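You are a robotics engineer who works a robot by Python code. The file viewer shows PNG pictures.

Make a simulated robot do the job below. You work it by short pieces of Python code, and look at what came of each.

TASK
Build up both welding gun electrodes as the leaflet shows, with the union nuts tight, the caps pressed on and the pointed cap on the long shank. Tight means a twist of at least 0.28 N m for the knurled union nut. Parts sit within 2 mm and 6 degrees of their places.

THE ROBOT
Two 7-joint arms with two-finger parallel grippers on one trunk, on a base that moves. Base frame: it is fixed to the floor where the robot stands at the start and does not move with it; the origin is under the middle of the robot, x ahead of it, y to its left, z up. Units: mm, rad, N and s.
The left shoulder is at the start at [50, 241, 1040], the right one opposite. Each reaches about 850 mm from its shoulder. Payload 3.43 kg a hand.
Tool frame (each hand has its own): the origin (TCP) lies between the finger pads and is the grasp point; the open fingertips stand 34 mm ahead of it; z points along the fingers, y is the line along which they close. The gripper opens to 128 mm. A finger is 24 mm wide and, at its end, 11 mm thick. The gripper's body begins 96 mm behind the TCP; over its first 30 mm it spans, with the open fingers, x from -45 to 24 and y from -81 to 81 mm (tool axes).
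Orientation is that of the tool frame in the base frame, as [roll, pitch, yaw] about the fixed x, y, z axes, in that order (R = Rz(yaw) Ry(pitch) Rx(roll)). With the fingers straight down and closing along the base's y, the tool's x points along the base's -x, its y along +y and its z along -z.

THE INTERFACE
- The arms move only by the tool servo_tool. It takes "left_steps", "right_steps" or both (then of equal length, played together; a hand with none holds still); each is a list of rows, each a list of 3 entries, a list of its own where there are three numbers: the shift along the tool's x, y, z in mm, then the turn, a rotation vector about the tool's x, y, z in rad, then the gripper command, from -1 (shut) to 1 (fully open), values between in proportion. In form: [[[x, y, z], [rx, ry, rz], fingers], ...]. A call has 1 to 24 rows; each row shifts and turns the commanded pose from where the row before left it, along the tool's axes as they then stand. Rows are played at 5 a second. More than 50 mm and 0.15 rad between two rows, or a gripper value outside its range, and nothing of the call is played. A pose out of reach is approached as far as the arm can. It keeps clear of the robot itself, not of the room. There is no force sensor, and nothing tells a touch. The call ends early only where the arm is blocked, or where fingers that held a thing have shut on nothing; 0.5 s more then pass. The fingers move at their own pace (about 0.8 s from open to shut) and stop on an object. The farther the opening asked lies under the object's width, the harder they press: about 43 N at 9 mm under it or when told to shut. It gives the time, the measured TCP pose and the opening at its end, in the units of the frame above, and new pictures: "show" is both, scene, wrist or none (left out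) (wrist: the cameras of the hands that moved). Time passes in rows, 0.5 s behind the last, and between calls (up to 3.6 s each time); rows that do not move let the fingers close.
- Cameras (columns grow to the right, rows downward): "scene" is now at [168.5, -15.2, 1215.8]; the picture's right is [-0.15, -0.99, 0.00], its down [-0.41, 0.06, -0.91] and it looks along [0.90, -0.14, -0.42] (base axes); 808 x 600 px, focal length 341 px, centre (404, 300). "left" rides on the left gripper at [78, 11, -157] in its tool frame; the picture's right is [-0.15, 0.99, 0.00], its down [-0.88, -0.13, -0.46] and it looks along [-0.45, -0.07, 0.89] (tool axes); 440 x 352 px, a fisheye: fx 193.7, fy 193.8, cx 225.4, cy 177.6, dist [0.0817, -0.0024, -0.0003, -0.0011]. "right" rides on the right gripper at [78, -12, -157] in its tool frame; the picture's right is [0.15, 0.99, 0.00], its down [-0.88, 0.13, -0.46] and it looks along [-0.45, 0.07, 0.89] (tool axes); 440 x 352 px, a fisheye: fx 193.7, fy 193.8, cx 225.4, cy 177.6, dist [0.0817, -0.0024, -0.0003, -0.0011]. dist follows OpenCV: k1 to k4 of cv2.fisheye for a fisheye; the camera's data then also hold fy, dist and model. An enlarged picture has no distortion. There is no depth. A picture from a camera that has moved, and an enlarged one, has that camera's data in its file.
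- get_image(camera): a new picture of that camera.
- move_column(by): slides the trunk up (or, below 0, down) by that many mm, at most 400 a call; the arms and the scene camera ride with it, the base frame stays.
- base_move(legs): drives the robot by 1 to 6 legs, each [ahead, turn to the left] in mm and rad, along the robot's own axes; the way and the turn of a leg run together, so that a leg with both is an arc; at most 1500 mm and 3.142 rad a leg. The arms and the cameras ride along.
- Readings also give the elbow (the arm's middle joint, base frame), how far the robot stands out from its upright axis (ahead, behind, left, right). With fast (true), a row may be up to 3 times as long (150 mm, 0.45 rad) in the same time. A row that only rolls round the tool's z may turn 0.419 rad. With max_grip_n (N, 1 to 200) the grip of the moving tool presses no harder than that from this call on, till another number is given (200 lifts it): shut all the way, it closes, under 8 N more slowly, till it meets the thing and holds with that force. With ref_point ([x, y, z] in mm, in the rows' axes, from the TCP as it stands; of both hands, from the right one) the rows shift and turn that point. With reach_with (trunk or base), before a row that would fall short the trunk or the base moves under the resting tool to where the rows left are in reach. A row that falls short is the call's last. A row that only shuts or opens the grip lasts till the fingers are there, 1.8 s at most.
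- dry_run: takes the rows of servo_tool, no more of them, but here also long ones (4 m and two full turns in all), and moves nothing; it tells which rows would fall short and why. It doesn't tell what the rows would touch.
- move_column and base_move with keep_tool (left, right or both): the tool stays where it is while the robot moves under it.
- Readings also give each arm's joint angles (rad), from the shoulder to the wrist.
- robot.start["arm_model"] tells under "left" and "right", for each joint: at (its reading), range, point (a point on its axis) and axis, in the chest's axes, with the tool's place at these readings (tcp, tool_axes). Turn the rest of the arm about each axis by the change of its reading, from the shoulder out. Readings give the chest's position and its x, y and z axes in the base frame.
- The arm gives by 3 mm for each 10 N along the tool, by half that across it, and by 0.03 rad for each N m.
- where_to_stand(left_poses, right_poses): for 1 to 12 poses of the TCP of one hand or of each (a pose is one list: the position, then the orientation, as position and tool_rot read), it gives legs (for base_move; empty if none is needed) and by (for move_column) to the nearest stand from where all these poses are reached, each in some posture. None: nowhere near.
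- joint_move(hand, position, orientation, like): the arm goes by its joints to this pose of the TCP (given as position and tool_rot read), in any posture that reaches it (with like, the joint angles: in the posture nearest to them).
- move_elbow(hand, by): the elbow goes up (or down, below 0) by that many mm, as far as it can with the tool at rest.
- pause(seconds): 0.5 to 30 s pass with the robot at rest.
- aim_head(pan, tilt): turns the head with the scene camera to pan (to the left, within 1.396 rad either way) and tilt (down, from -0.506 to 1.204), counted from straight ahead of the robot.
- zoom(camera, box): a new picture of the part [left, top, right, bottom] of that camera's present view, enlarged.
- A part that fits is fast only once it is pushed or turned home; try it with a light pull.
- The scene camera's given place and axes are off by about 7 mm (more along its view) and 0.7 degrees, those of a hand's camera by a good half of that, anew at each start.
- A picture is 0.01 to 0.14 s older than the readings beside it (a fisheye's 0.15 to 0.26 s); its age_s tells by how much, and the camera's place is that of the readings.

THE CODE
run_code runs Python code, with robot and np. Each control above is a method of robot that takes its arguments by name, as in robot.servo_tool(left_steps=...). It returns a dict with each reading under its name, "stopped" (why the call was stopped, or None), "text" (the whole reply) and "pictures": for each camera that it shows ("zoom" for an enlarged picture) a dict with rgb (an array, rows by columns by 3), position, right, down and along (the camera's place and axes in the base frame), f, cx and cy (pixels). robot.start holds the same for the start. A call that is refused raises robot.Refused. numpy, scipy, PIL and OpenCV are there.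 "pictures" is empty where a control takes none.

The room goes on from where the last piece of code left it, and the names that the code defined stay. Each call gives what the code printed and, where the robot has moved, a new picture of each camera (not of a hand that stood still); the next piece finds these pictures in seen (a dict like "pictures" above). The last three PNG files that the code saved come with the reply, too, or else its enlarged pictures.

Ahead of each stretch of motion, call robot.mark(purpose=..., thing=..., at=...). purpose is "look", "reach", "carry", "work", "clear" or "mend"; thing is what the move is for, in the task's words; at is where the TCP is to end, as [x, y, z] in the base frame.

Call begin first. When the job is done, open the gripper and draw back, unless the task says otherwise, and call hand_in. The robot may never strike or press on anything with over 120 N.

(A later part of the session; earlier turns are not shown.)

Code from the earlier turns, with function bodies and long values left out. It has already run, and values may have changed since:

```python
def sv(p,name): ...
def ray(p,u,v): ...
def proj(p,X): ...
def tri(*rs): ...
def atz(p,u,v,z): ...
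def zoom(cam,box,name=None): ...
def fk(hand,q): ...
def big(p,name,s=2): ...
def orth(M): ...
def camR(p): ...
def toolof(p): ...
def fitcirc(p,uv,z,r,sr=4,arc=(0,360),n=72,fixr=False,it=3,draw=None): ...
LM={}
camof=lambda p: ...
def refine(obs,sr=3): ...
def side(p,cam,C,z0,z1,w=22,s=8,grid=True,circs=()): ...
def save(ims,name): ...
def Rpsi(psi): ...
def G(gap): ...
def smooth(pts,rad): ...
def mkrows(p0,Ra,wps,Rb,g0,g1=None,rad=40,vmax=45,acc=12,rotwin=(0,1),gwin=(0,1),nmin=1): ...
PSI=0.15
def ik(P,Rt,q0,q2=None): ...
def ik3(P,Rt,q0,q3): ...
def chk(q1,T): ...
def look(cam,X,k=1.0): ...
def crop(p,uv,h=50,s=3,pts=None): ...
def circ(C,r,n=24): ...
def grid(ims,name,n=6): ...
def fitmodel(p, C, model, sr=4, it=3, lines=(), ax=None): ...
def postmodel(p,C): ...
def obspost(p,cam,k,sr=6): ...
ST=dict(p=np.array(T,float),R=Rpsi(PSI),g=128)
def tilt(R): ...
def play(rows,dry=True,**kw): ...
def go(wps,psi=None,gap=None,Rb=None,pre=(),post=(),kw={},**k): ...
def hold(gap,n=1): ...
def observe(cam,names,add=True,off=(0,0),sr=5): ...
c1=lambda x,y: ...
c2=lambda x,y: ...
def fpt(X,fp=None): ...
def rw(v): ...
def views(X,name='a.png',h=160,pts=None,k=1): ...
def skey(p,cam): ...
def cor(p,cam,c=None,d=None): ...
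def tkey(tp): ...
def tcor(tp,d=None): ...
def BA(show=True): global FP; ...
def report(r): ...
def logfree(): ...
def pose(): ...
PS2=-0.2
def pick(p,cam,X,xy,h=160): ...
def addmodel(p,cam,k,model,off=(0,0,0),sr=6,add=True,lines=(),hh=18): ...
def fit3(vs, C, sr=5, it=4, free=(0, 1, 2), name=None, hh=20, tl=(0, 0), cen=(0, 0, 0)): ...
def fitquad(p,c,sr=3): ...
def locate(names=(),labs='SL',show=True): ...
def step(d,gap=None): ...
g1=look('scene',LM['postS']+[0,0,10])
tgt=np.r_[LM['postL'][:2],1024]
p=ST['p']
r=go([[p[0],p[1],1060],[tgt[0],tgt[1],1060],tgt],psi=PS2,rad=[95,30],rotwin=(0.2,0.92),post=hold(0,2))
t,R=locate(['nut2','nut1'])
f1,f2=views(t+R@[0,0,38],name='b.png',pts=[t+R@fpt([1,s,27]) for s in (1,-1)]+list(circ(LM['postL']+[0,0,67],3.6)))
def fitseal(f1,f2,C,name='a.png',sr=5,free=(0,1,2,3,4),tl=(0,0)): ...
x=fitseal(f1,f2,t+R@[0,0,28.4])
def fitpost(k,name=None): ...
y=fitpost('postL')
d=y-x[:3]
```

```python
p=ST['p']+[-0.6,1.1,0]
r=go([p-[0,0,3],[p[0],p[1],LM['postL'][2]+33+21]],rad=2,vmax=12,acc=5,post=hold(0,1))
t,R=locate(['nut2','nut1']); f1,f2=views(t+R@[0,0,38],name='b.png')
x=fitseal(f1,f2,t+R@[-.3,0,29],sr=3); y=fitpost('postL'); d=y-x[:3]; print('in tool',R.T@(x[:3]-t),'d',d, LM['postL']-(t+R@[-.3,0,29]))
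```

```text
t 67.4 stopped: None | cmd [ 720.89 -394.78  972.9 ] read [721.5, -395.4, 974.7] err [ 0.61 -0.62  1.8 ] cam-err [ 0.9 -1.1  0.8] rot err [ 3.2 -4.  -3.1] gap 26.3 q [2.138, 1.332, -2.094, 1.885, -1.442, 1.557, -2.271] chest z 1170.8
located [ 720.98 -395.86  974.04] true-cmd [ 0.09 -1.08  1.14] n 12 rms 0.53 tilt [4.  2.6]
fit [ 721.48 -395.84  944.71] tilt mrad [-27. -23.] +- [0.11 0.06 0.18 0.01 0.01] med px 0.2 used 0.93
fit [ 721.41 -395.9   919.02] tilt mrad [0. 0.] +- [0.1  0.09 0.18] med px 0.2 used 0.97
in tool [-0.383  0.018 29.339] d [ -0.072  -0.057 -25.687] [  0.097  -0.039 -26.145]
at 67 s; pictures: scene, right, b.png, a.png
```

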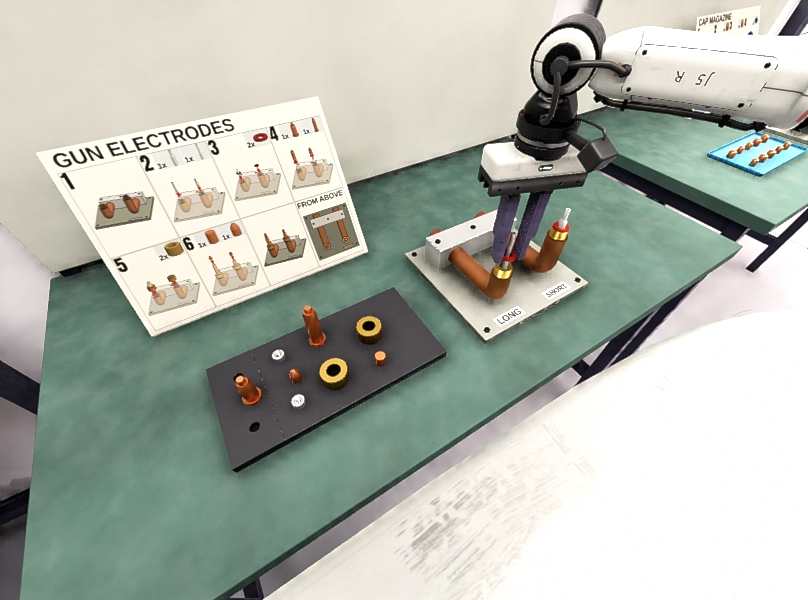

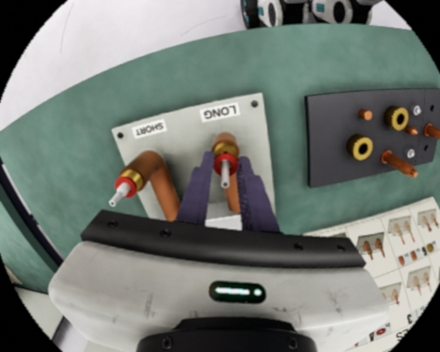

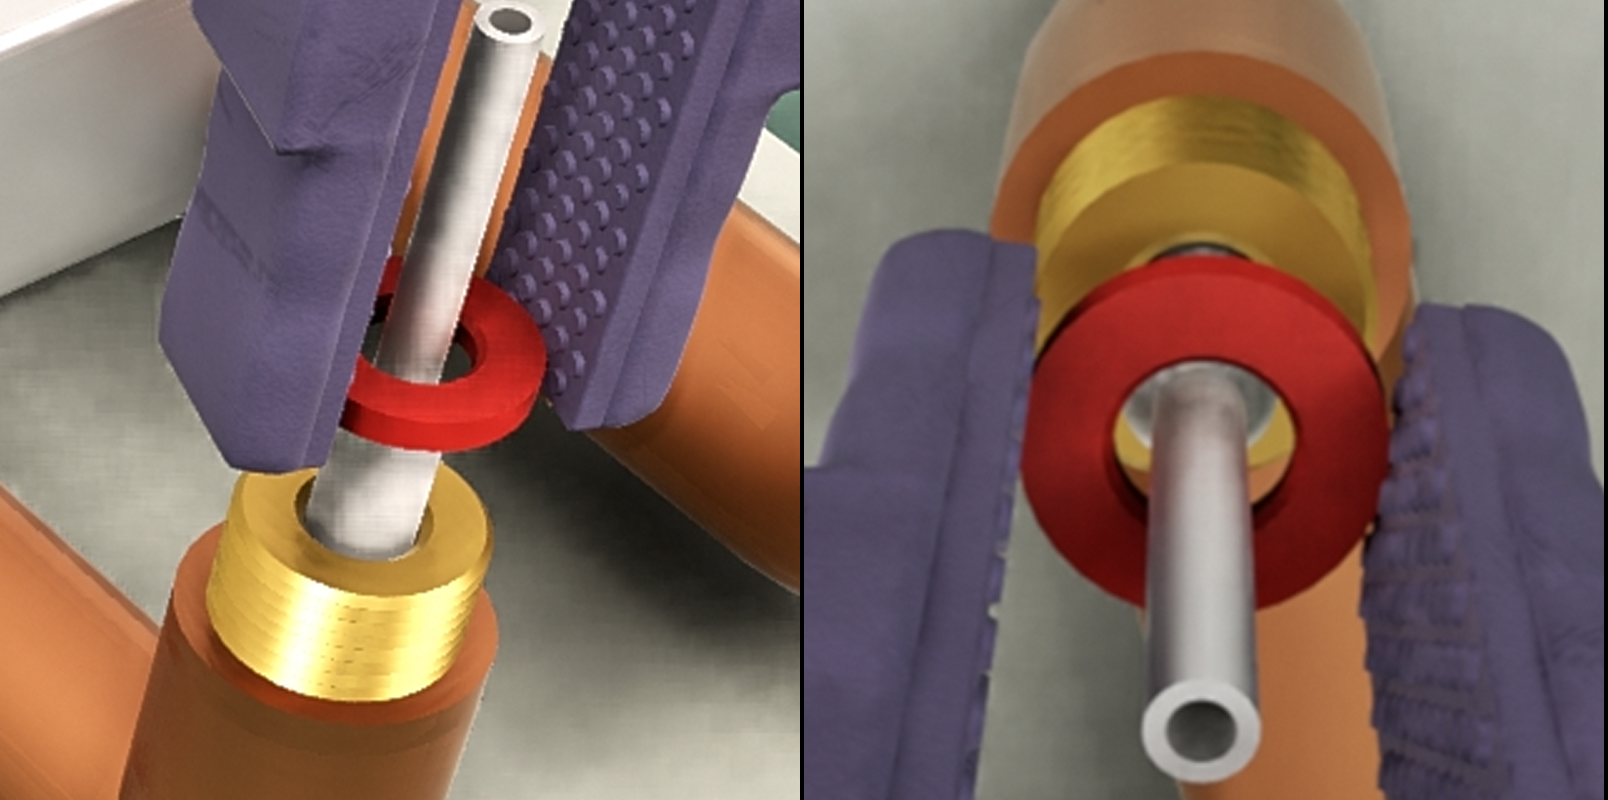

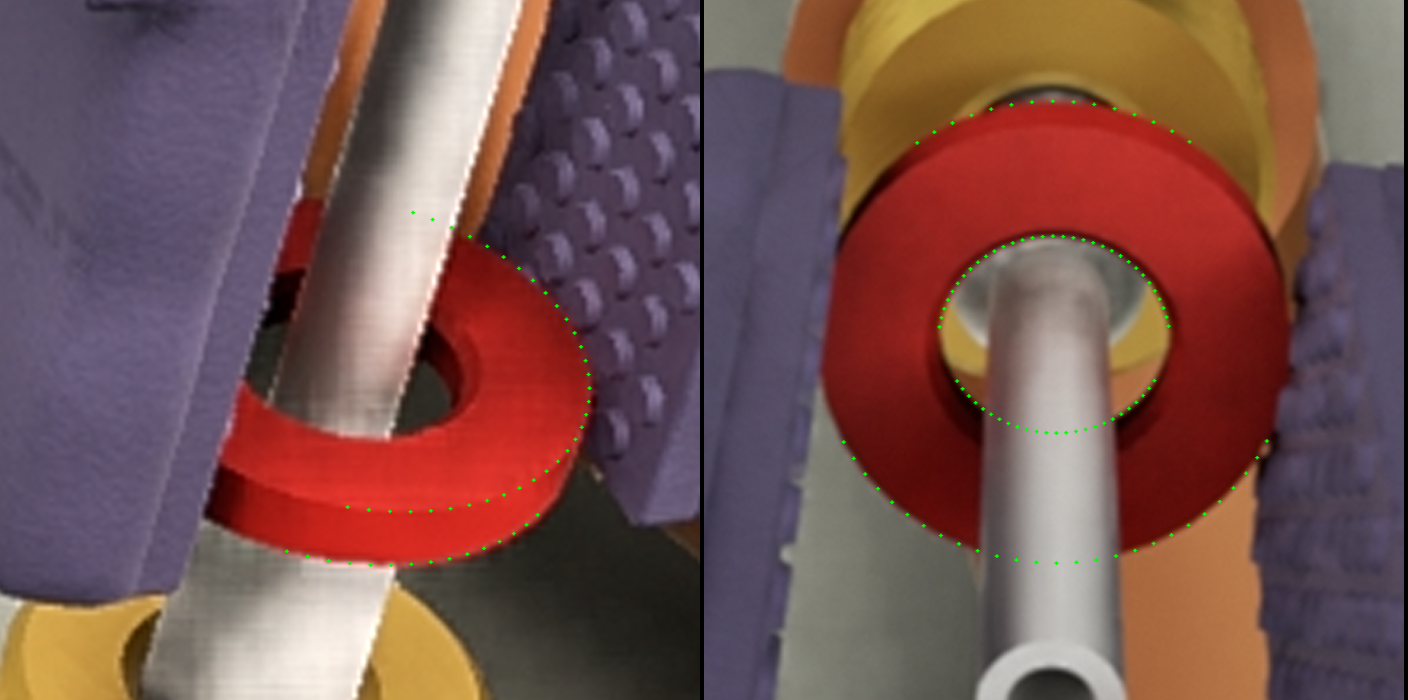

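```python
r=go([ST['p']-[0,0,21.3]],vmax=7,acc=4,post=hold(0,1)+hold(38,1))
g1=look('scene',LM['postL']+[0,0,10])
save([side(g1,'scene',LM['postL'],900,995,w=22,s=9,circs=[(LM['postL']+[0,0,4.2],13.5)])],'b.png')
tgt=np.r_[LM['shankS'][:2]-[0.3,0.8],885]; p=ST['p']
robot.mark(purpose='reach',thing='short shank',at=tgt.tolist())
r=go([[p[0],p[1],1072],[tgt[0],tgt[1],990],tgt],psi=PSI,rad=[45,55],rotwin=(0.15,0.85),post=hold(38,2))
t,R=locate(['nut1','nut2','capP','capF','shankS'],labs='')
print('part in tool',R.T@(LM['shankS']-t))
f1,f2=views(t+R@[0,0,32],pts=[t+R@fpt([1,s,38]) for s in (1,-1)]+list(circ(LM['shankS'],4.65))+list(circ(np.r_[LM['shankS'][:2],834.6],13.5))+list(circ(np.r_[LM['shankS'][:2],838.8],13.5)))
```

```text
t 69.4 stopped: None | cmd [ 720.89 -394.78  951.6 ] read [720.7, -394.6, 952.7] err [-0.19  0.18  1.1 ] cam-err [ 0.8 -0.   0.3] rot err [ 0.5 -3.3 -2.1] gap 38.3 q [2.089, 1.335, -2.108, 1.894, -1.473, 1.503, -2.264] chest z 1170.7
t 73.4 stopped: None | cmd [697.31  35.02 885.  ] read [698.6, 36.9, 884.5] err [ 1.29  1.88 -0.5 ] cam-err [ 1.5  1.8 -1.2] rot err [ 2.7  2.4 -2.5] gap 38.3 q [1.787, 0.063, -2.005, 1.478, -1.295, 1.182, -1.826] chest z 1170.3
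located [697.59  36.72 883.69] true-cmd [ 0.28  1.71 -1.31] n 8 rms 0.28 tilt [-2.3  2.6]
part in tool [ 0.118 -0.886 -4.736]
at 73 s; pictures: scene, right, b.png, a.png
```

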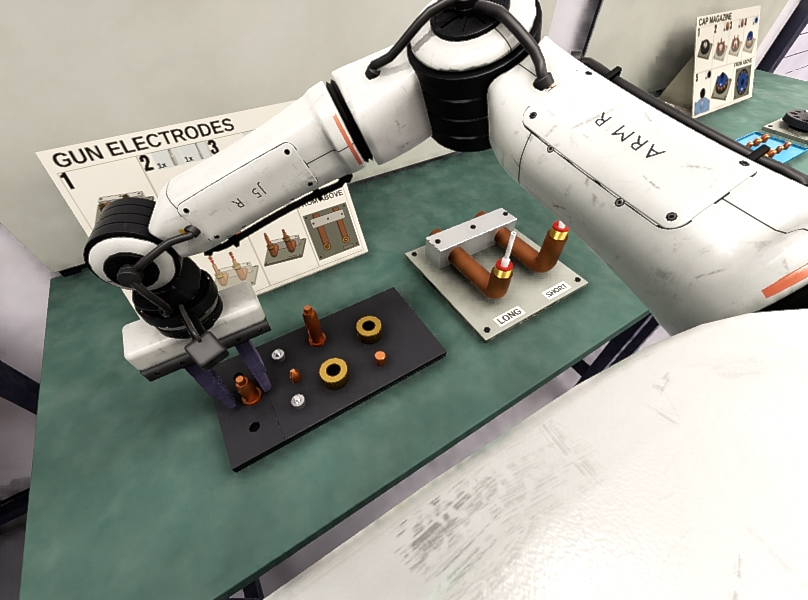

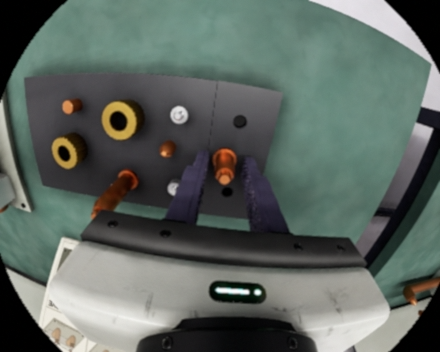

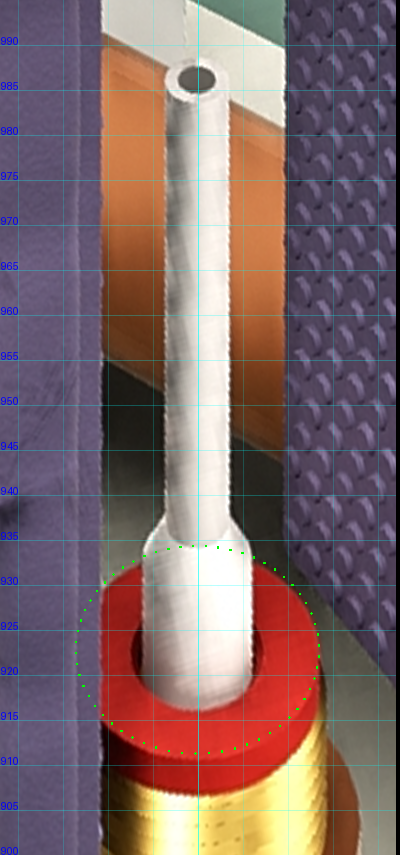

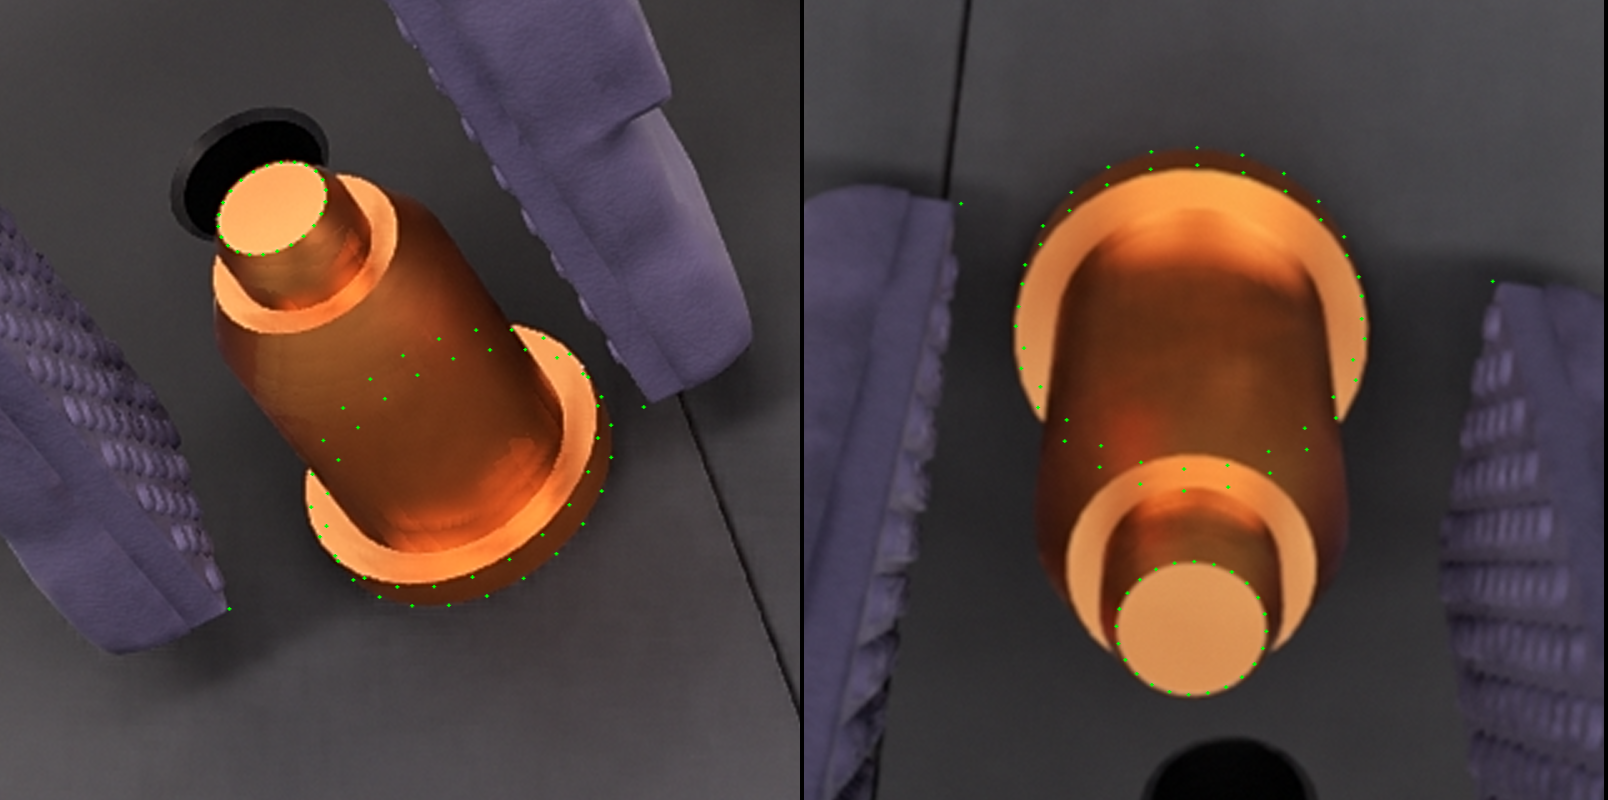

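```python
r=play(step([0,-.8,0])+hold(0,1),dry=False,max_grip_n=35)
assert 17<r['right_finger_gap']<23
tgt=np.r_[LM['postS'][:2]+[.4,0],1042]; p=ST['p']
robot.mark(purpose='carry',thing='short shank',at=(LM['postS']+[0,0,53]).tolist())
r=go([[p[0],p[1],1050],[tgt[0],tgt[1],1088],tgt],psi=PS2,rad=[100,38],rotwin=(0.15,0.92),post=hold(0,2))
t,R=locate(['nut2']); 
f1,f2=views(t+R@[0,0,50],name='b.png',pts=[t+R@fpt([1,s,20]) for s in (1,-1)]+list(circ(LM['postS']+[0,0,37.3],3.6)))
def fitshank(f1,f2,C,name='a.png',sr=5,free=(0,1,2),H=53.9,tl=(0,0)):
    return fit3([(f1,'scene',[(0,13.65,150,260),(4,13.65,190,300)],[]),(f2,'right',[(0,13.65,140,220),(4,13.65,140,220),(H,4.65,0,355)],[])],C,free=free,name=name,sr=sr,it=5,hh=28,cen=(0,0,15),tl=tl)
x=fitshank(f1,f2,t+R@[0,0,49.2],free=(0,1,2,3,4))
y=fitpost('postS'); d=y-x[:3]; print('in tool',R.T@(x[:3]-t),'d',d,LM['postS']-x[:3])
```

```text
t 74.5 stopped: None | cmd [697.31  34.22 885.  ] read [697.5, 35.7, 884.7] err [ 0.19  1.48 -0.3 ] cam-err [ 0.8  1.7 -0.9] rot err [ 2.4 -0.8 -1.9] gap 20.1 q [1.789, 0.066, -2.005, 1.482, -1.297, 1.182, -1.826] chest z 1170.3
t 79.0 stopped: None | cmd [ 739.64 -514.54 1042.  ] read [740.4, -512.8, 1041.6] err [ 0.76  1.74 -0.4 ] cam-err [ 1.3  0.7 -0.2] rot err [-3.   4.1 -0.7] gap 19.8 q [2.203, 1.395, -1.965, 1.534, -1.475, 1.808, -2.663] chest z 1170.9
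located [ 739.64 -513.95 1041.68] true-cmd [-0.    0.6  -0.32] n 10 rms 0.49 tilt [-4.1 -3.1]
fit [ 739.75 -513.97  992.63] tilt mrad [-10.   2.] +- [0.19 0.32 0.21 0.   0.01] med px 0.4 used 0.92
fit [ 739.63 -514.72  948.9 ] tilt mrad [0. 0.] +- [0.21 0.22 0.22] med px 0.37 used 0.84
in tool [-0.271  0.189 49.043] d [ -0.12   -0.749 -43.73 ] [ -0.502  -0.575 -43.46 ]
at 79 s; pictures: scene, right, b.png, a.png
```

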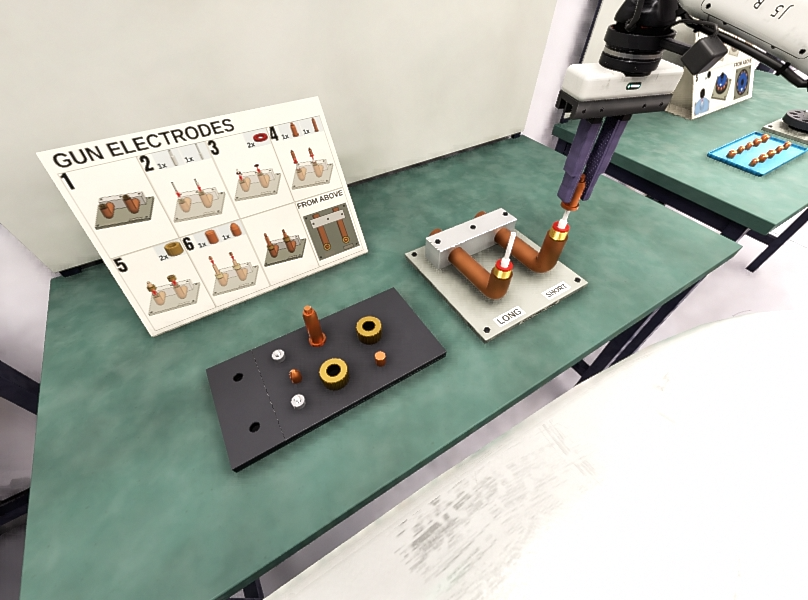

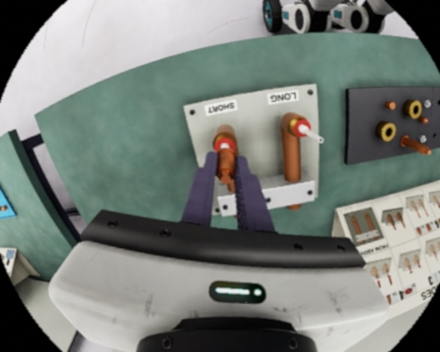

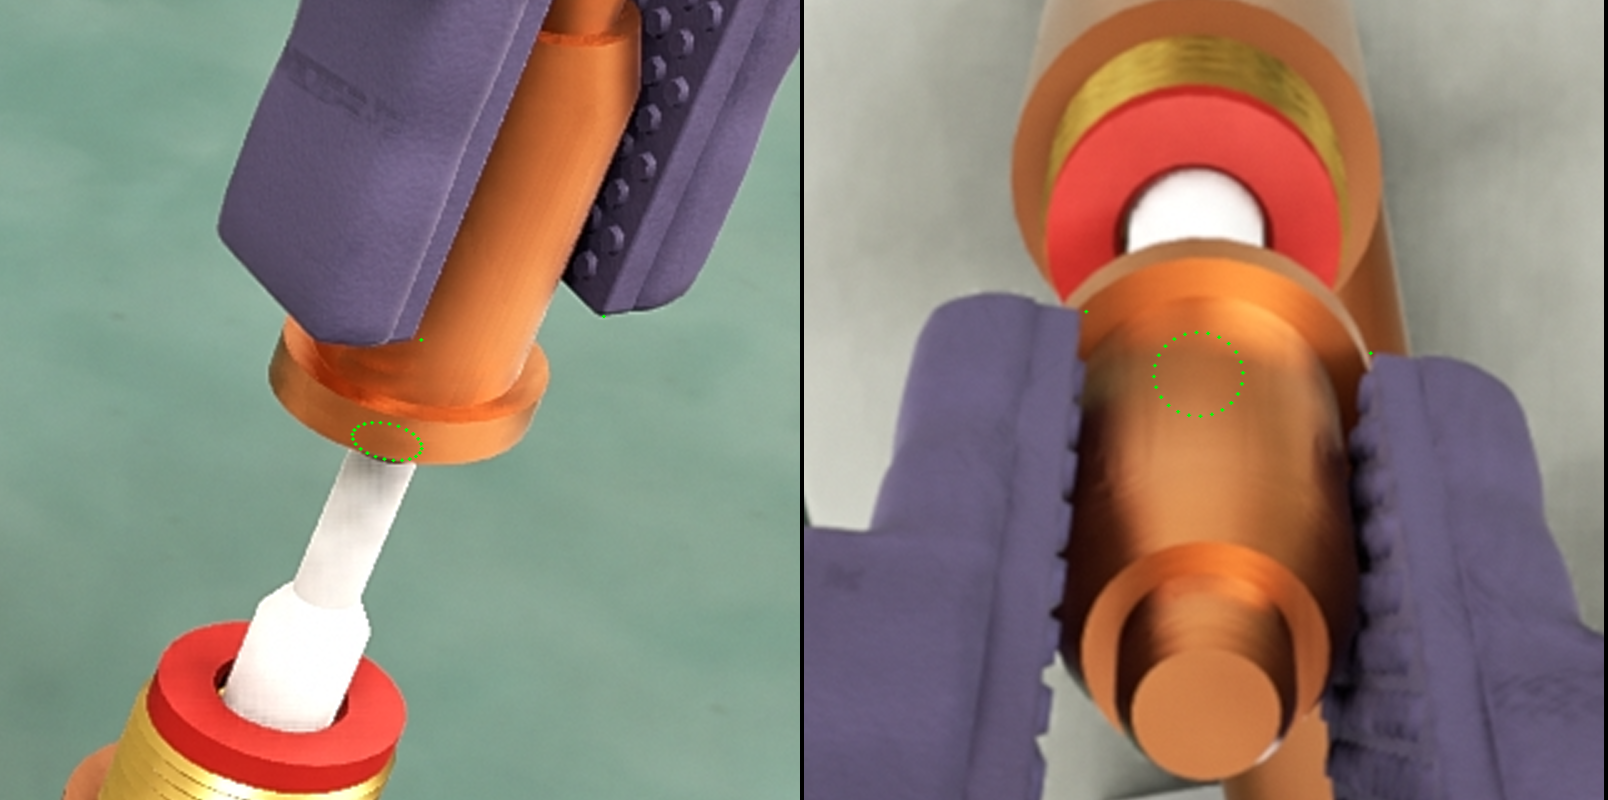

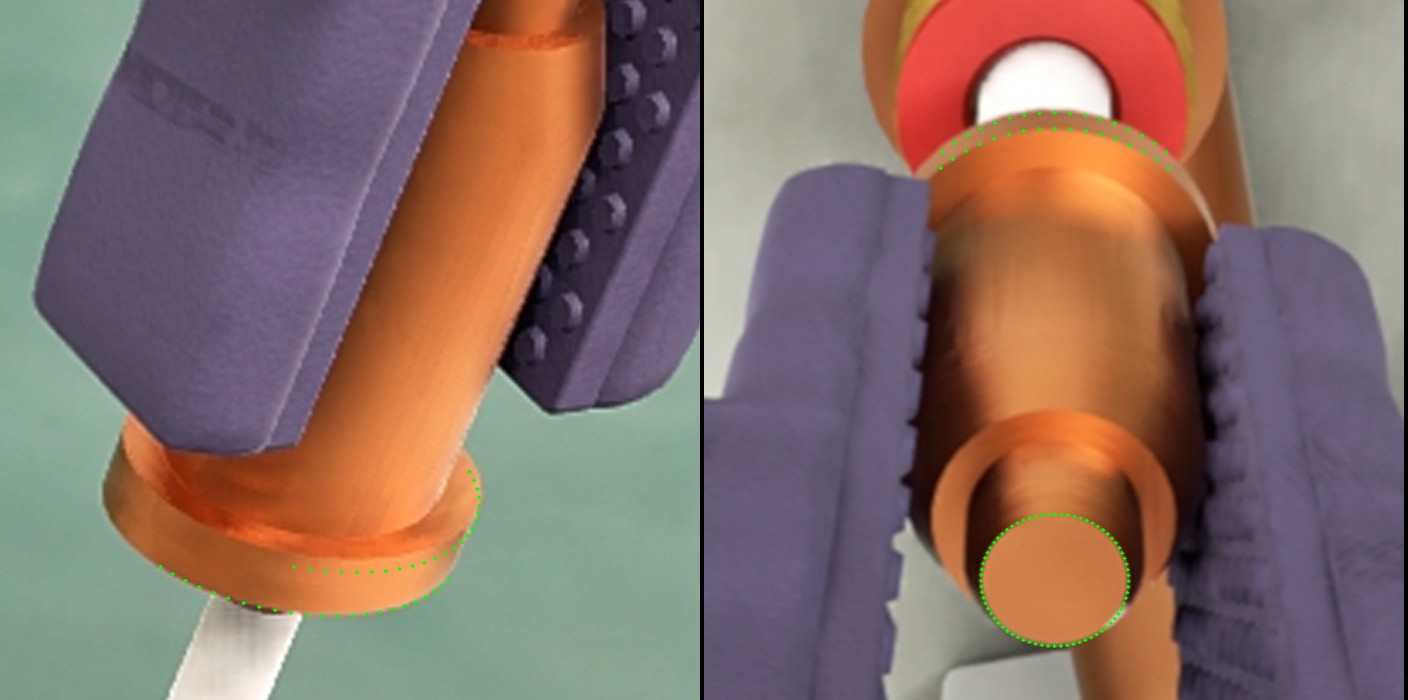

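```python
p=ST['p']+[-0.3,-0.7,0]
r=go([p-[0,0,3],p-[0,0,42]],rad=2,vmax=7,acc=4,post=hold(0,2))
t,R=locate(['nut2']); f1,f2=views(t+R@[0,0,45],name='b.png')
x=fitshank(f1,f2,t+R@[-.27,0.1,49.1],free=(0,1,2,3,4),sr=3); print('in tool',R.T@(x[:3]-t),'rel post',x[:3]-LM['postS'])
```

```text
t 81.2 stopped: None | cmd [ 739.34 -515.24 1000.  ] read [740.6, -513.6, 1002.5] err [1.26 1.64 2.5 ] cam-err [0.2 1.3 2.1] rot err [-0.3 -0.8  0.8] gap 19.8 q [2.126, 1.433, -1.984, 1.574, -1.497, 1.707, -2.663] chest z 1170.9
located [ 739.21 -514.77 1002.35] true-cmd [-0.13  0.47  2.35] n 10 rms 0.47 tilt [ 0.7 -0.5]
fit [ 739.35 -514.93  953.01] tilt mrad [-9.  4.] +- [0.14 0.22 0.19 0.   0.  ] med px 0.29 used 0.93
in tool [-0.123 -0.107 49.336] rel post [ 0.103 -0.386  3.842]
at 81 s; pictures: scene, right, b.png, a.png
```

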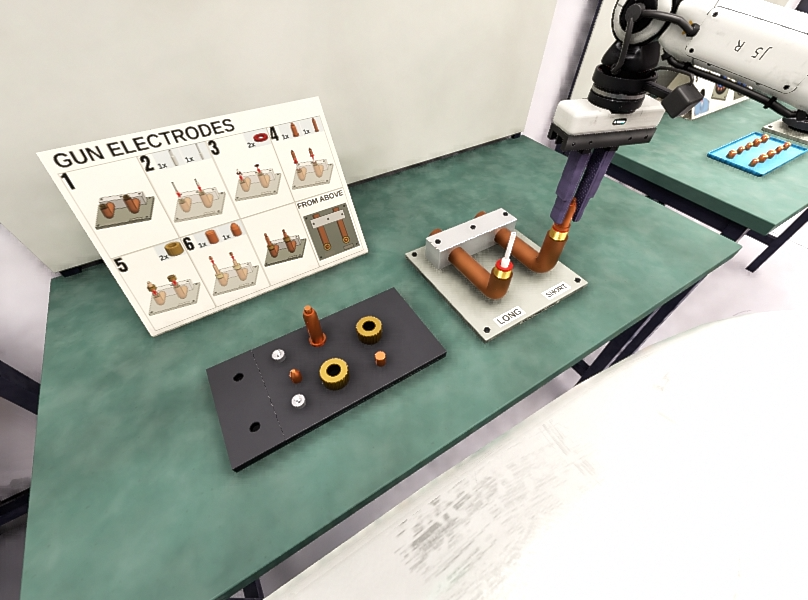

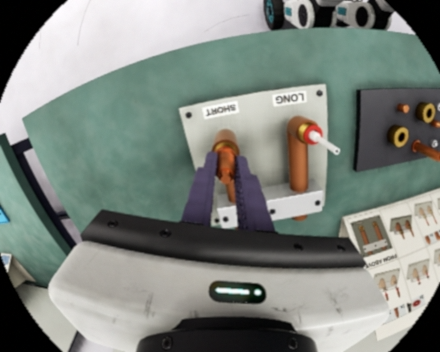

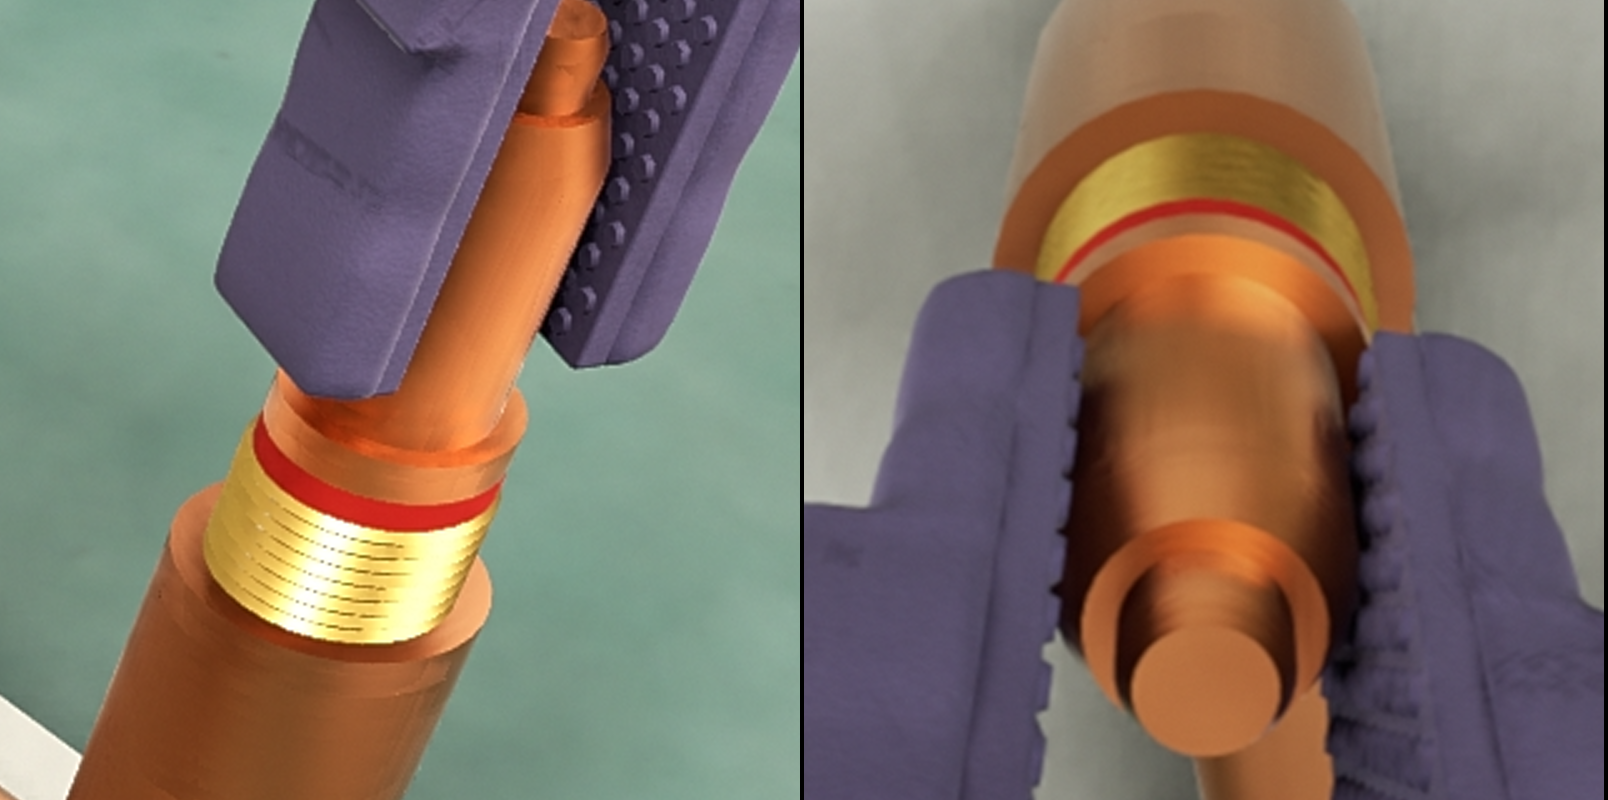

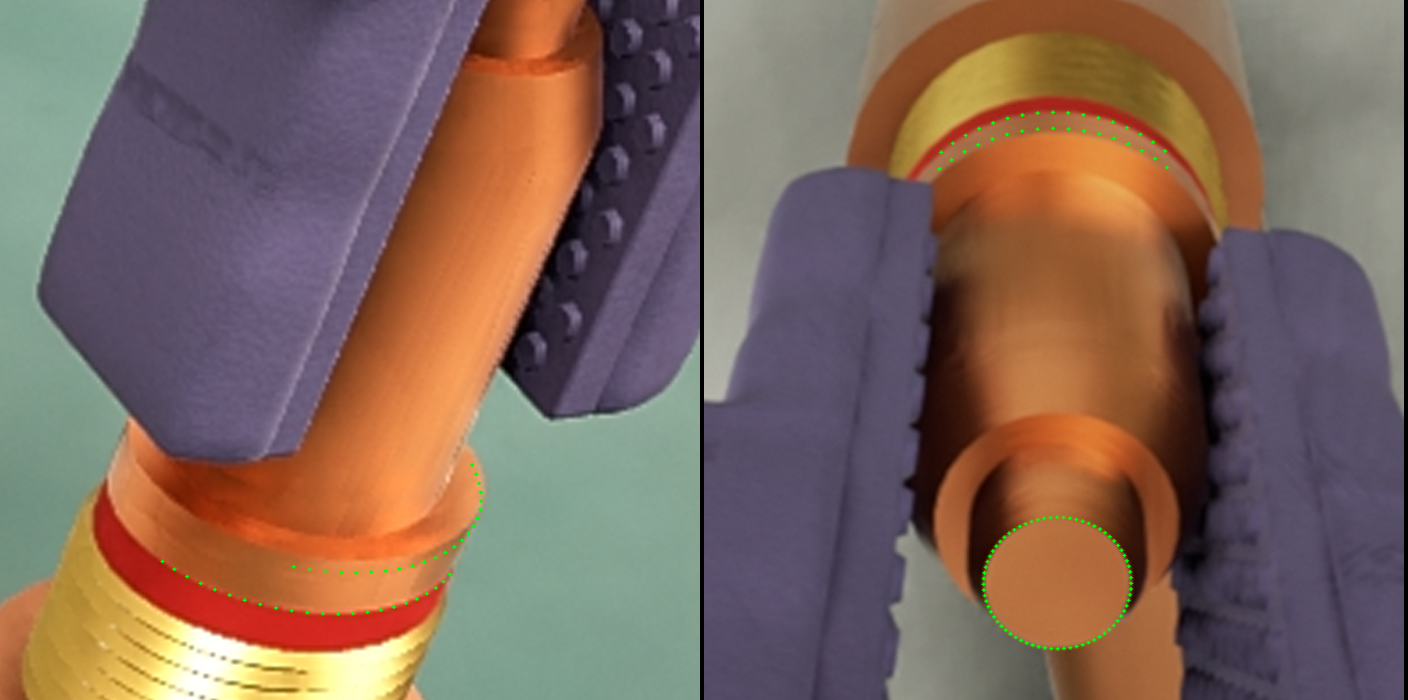

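```python
robot.mark(purpose='clear',thing='short shank',at=(ST['p']+[0,0,60]).tolist())
r=play(step([0,0,1.5])+hold(38,1),dry=False)
tgt=np.r_[LM['shankL'][:2]-[0.3,1.5],891]; p=ST['p']
robot.mark(purpose='reach',thing='long shank',at=tgt.tolist())
r=go([[p[0],p[1],1092],[tgt[0],tgt[1],1015],tgt],psi=PSI,rad=[45,52],rotwin=(0.12,0.82),post=hold(38,2))
t,R=locate(['nut1','nut2','capP','capF'],labs='')
print('part in tool',R.T@(LM['shankL']-t))
f1,f2=views(t+R@[0,0,20],pts=[t+R@fpt([1,s,38]) for s in (1,-1)]+list(circ(LM['shankL'],4.65))+list(circ(np.r_[LM['shankL'][:2],834.6],13.6)),h=200)
```

```text
t 82.1 stopped: None | cmd [ 739.34 -515.24 1001.5 ] read [738.4, -514.3, 1002.3] err [-0.94  0.94  0.8 ] cam-err [-0.6 -0.3 -0.5] rot err [-0.1 -1.7  1.9] gap 37.8 q [2.126, 1.436, -1.984, 1.576, -1.499, 1.707, -2.663] chest z 1170.8
t 86.2 stopped: None | cmd [759.43 -77.79 891.  ] read [759.4, -77.3, 891.6] err [-0.03  0.49  0.6 ] cam-err [-0.5  0.7  2.1] rot err [1.4 0.7 0.9] gap 37.8 q [1.791, 0.386, -2.011, 1.555, -1.349, 1.223, -2.056] chest z 1170.5
located [759.3  -78.13 891.56] true-cmd [-0.13 -0.34  0.56] n 8 rms 0.47 tilt [-0.7  1.3]
part in tool [ -0.694   1.793 -26.836]
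at 86 s; pictures: scene, right, a.png
```

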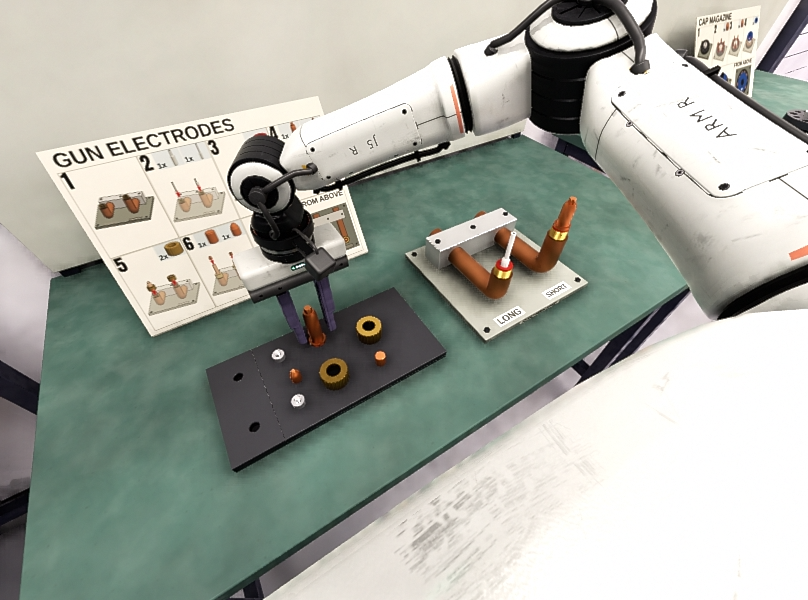

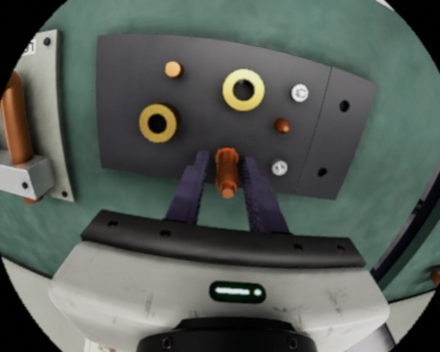

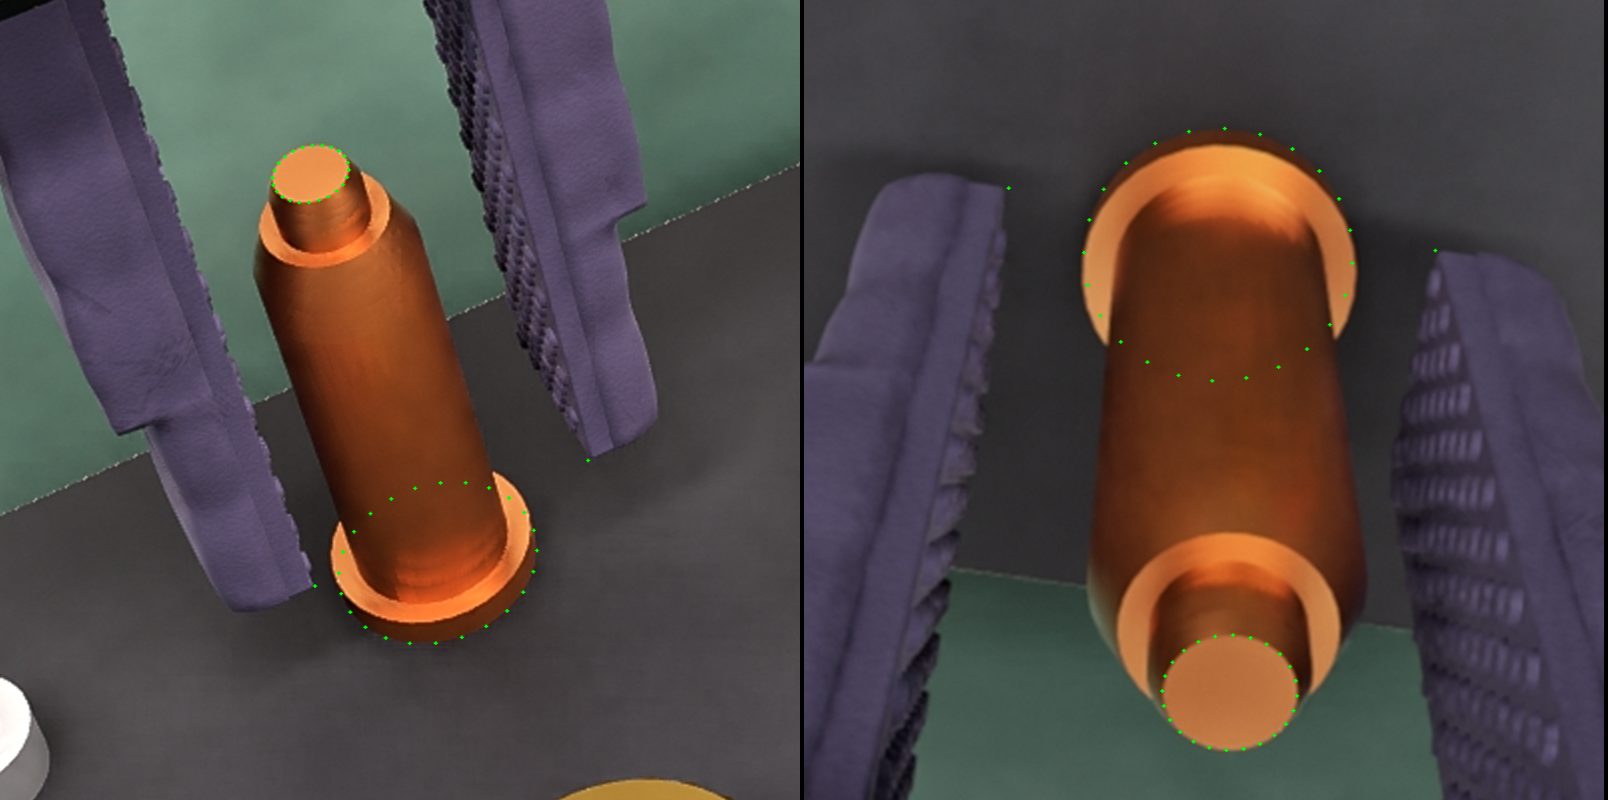

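```python
r=play(step([.4,1.8,0])+hold(0,1),dry=False,max_grip_n=35)
assert 17<r['right_finger_gap']<23
tgt=np.r_[LM['postL'][:2]+[-.4,.6],1049]; p=ST['p']
robot.mark(purpose='carry',thing='long shank',at=(LM['postL']+[0,0,61]).tolist())
r=go([[p[0],p[1],1030],[tgt[0],tgt[1],1090],tgt],psi=PS2,rad=[115,34],rotwin=(0.15,0.92),post=hold(0,2))
t,R=locate(['nut2','nut1']); 
f1,f2=views(t+R@[0,0,45],name='b.png',pts=[t+R@fpt([1,s,20]) for s in (1,-1)]+list(circ(LM['postL']+[0,0,67.3],3.6)),h=200)
x=fitshank(f1,f2,t+R@[-.3,0,57],free=(0,1,2,3,4),H=83.9)
print('in tool',R.T@(x[:3]-t),'d',LM['postL']-x[:3])
```

```text
t 87.7 stopped: None | cmd [759.83 -75.99 891.  ] read [760.8, -75.3, 892.5] err [0.97 0.69 1.5 ] cam-err [ 0.4 -0.2  1. ] rot err [ 0.9 -0.3  1.4] gap 20.6 q [1.789, 0.38, -2.009, 1.548, -1.347, 1.225, -2.058] chest z 1170.5
t 91.3 stopped: None | cmd [ 721.09 -395.28 1049.  ] read [721.8, -395.5, 1049.3] err [ 0.71 -0.22  0.3 ] cam-err [ 1.4 -0.5  0.2] rot err [ 1.4 -0.5  0.8] gap 20.6 q [2.234, 1.288, -1.986, 1.82, -1.344, 1.745, -2.279] chest z 1170.9
located [ 720.88 -395.17 1048.91] true-cmd [-0.21  0.11 -0.09] n 12 rms 0.31 tilt [0.6 1.1]
fit [ 721.1  -394.98  991.69] tilt mrad [-9. -2.] +- [0.15 0.23 0.21 0.   0.  ] med px 0.31 used 0.88
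in tool [-0.159  0.154 57.214] d [  0.389  -0.896 -72.792]
at 91 s; pictures: scene, right, b.png, a.png
```

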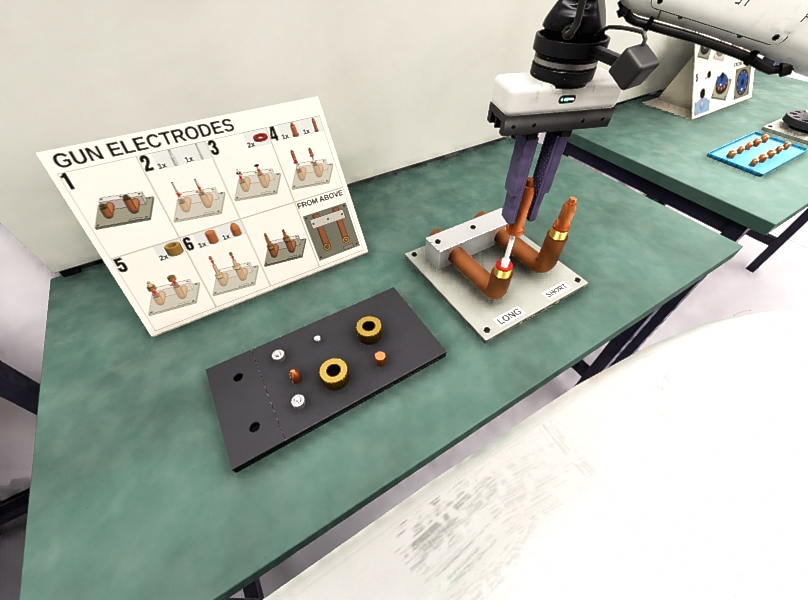

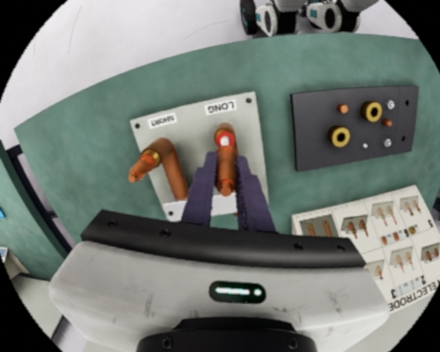

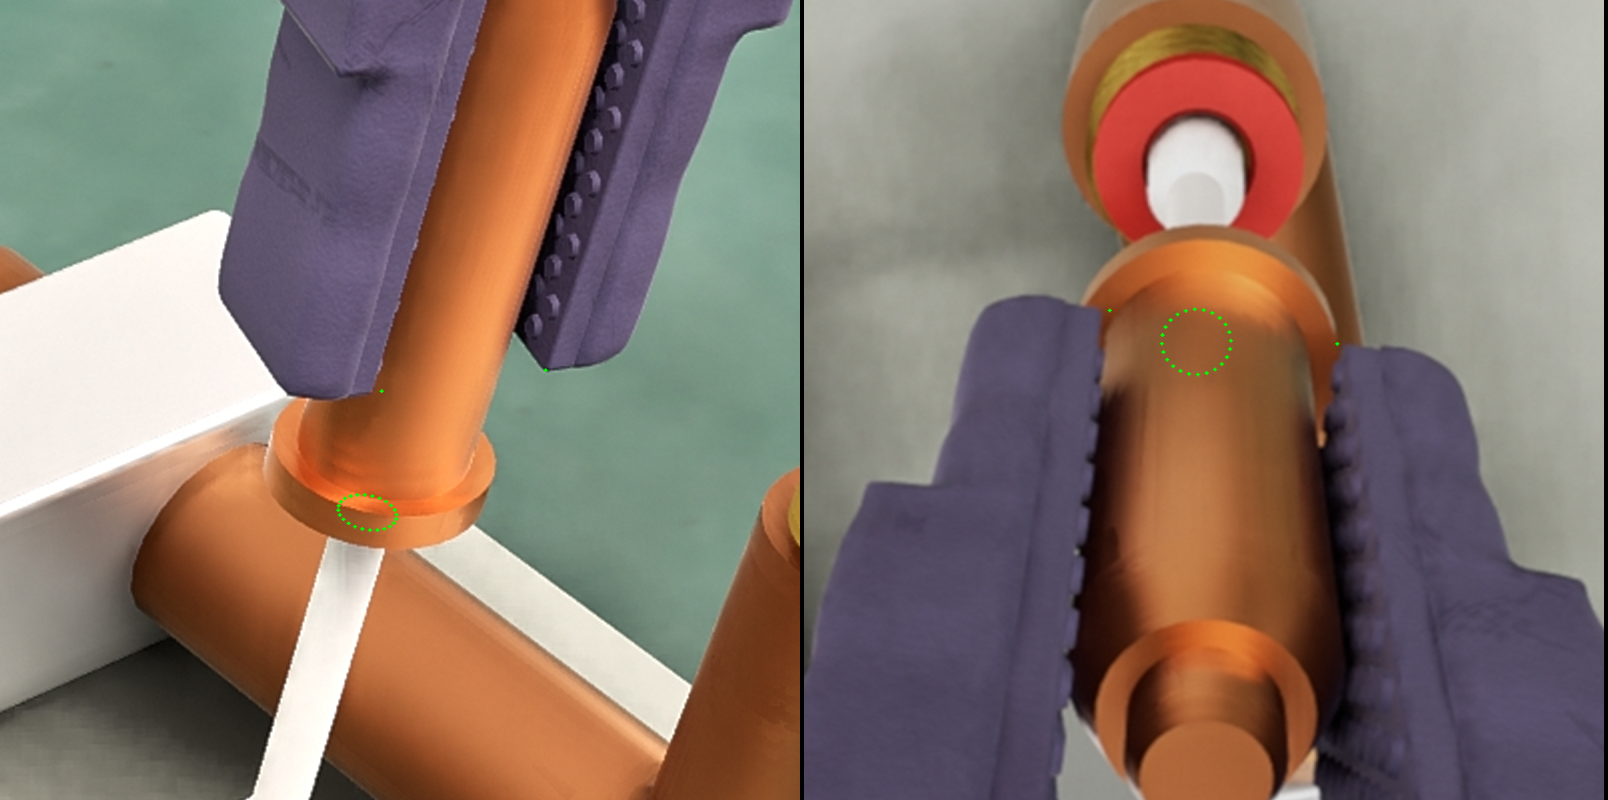

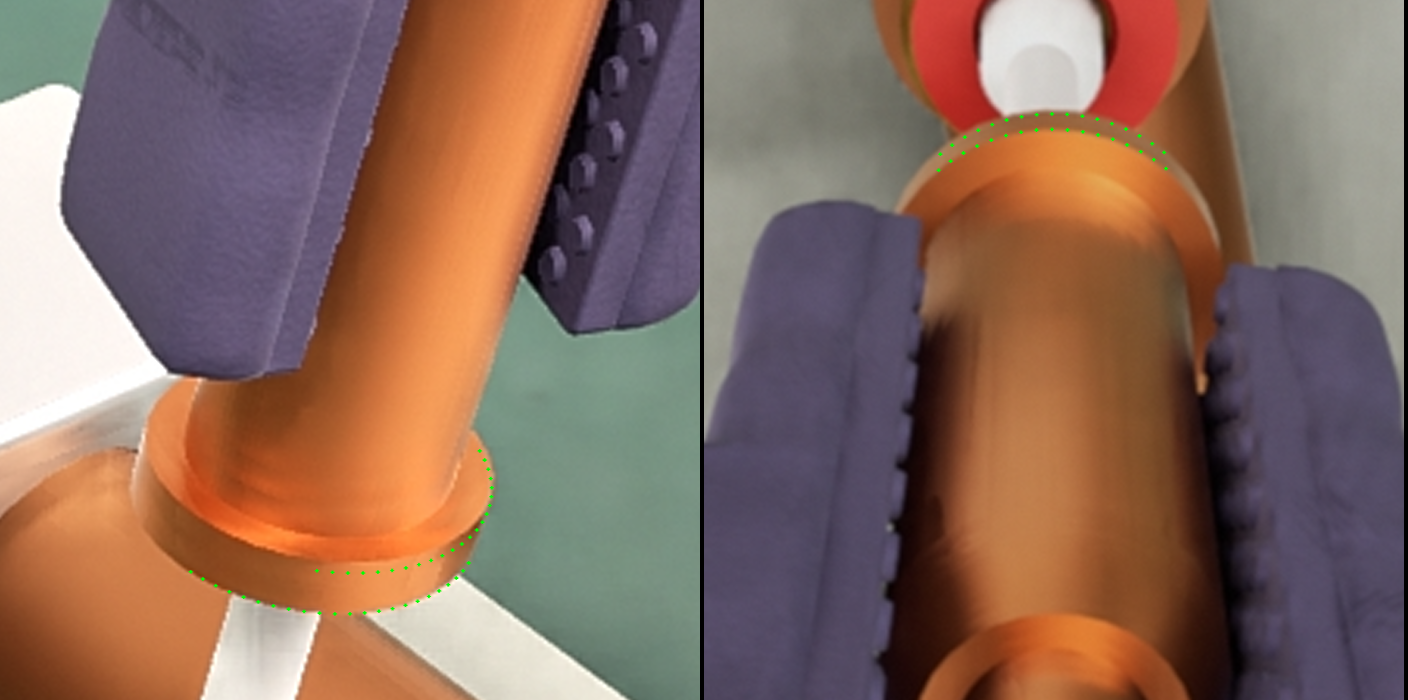

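```python
p=ST['p']+[0.35,-0.7,0]
r=go([p-[0,0,3],p-[0,0,52]],rad=2,vmax=11,acc=4,post=hold(0,1))
t,R=locate(['nut2','nut1']); f1,f2=views(t+R@[0,0,45],name='b.png',h=200)
x=fitshank(f1,f2,t+R@[-.2,0.1,57.2],free=(0,1,2,3,4),H=83.9,sr=4); d=LM['postL']-x[:3]; print('in tool',R.T@(x[:3]-t),'d',d)
assert np.linalg.norm(d[:2])<1.3 and abs(t[2]-ST['p'][2])<2.2
p=ST['p']+[d[0],d[1],0]
r=go([p-[0,0,2],p+[0,0,d[2]+4-2.3]],rad=1,vmax=5,acc=4,post=hold(0,2))
t,R=locate(['nut2','nut1']); f1,f2=views(t+R@[0,0,45],name='b.png',h=200)
x=fitshank(f1,f2,t+R@[-.2,0.1,57.2],free=(0,1,2,3,4),H=83.9,sr=4); print('in tool',R.T@(x[:3]-t),'rel',x[:3]-LM['postL'])
```

```text
t 93.5 stopped: None | cmd [ 721.44 -395.98  997.  ] read [722.7, -396.4, 998.0] err [ 1.26 -0.42  1.  ] cam-err [ 0.8 -0.6  1.6] rot err [0.6 1.1 1.6] gap 20.6 q [2.133, 1.323, -2.016, 1.861, -1.415, 1.63, -2.281] chest z 1170.9
located [ 722.63 -396.66  997.96] true-cmd [ 1.19 -0.69  0.96] n 12 rms 0.47 tilt [-1.1  0.3]
fit [ 722.58 -396.86  940.44] tilt mrad [-2.  3.] +- [0.24 0.33 0.33 0.   0.  ] med px 0.21 used 0.88
in tool [-0.047 -0.208 57.529] d [ -1.086   0.982 -21.535]
Traceback (most recent call last):
  File "code57", line 6, in <module>
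    assert np.linalg.norm(d[:2])<1.3 and abs(t[2]-ST['p'][2])<2.2
           ^^^^^^^^^^^^^^^^^^^^^^^^^^^^^^^^^^^^^^^^^^^^^^^^^^^^^^
AssertionError
at 94 s; pictures: scene, right, b.png, a.png
```

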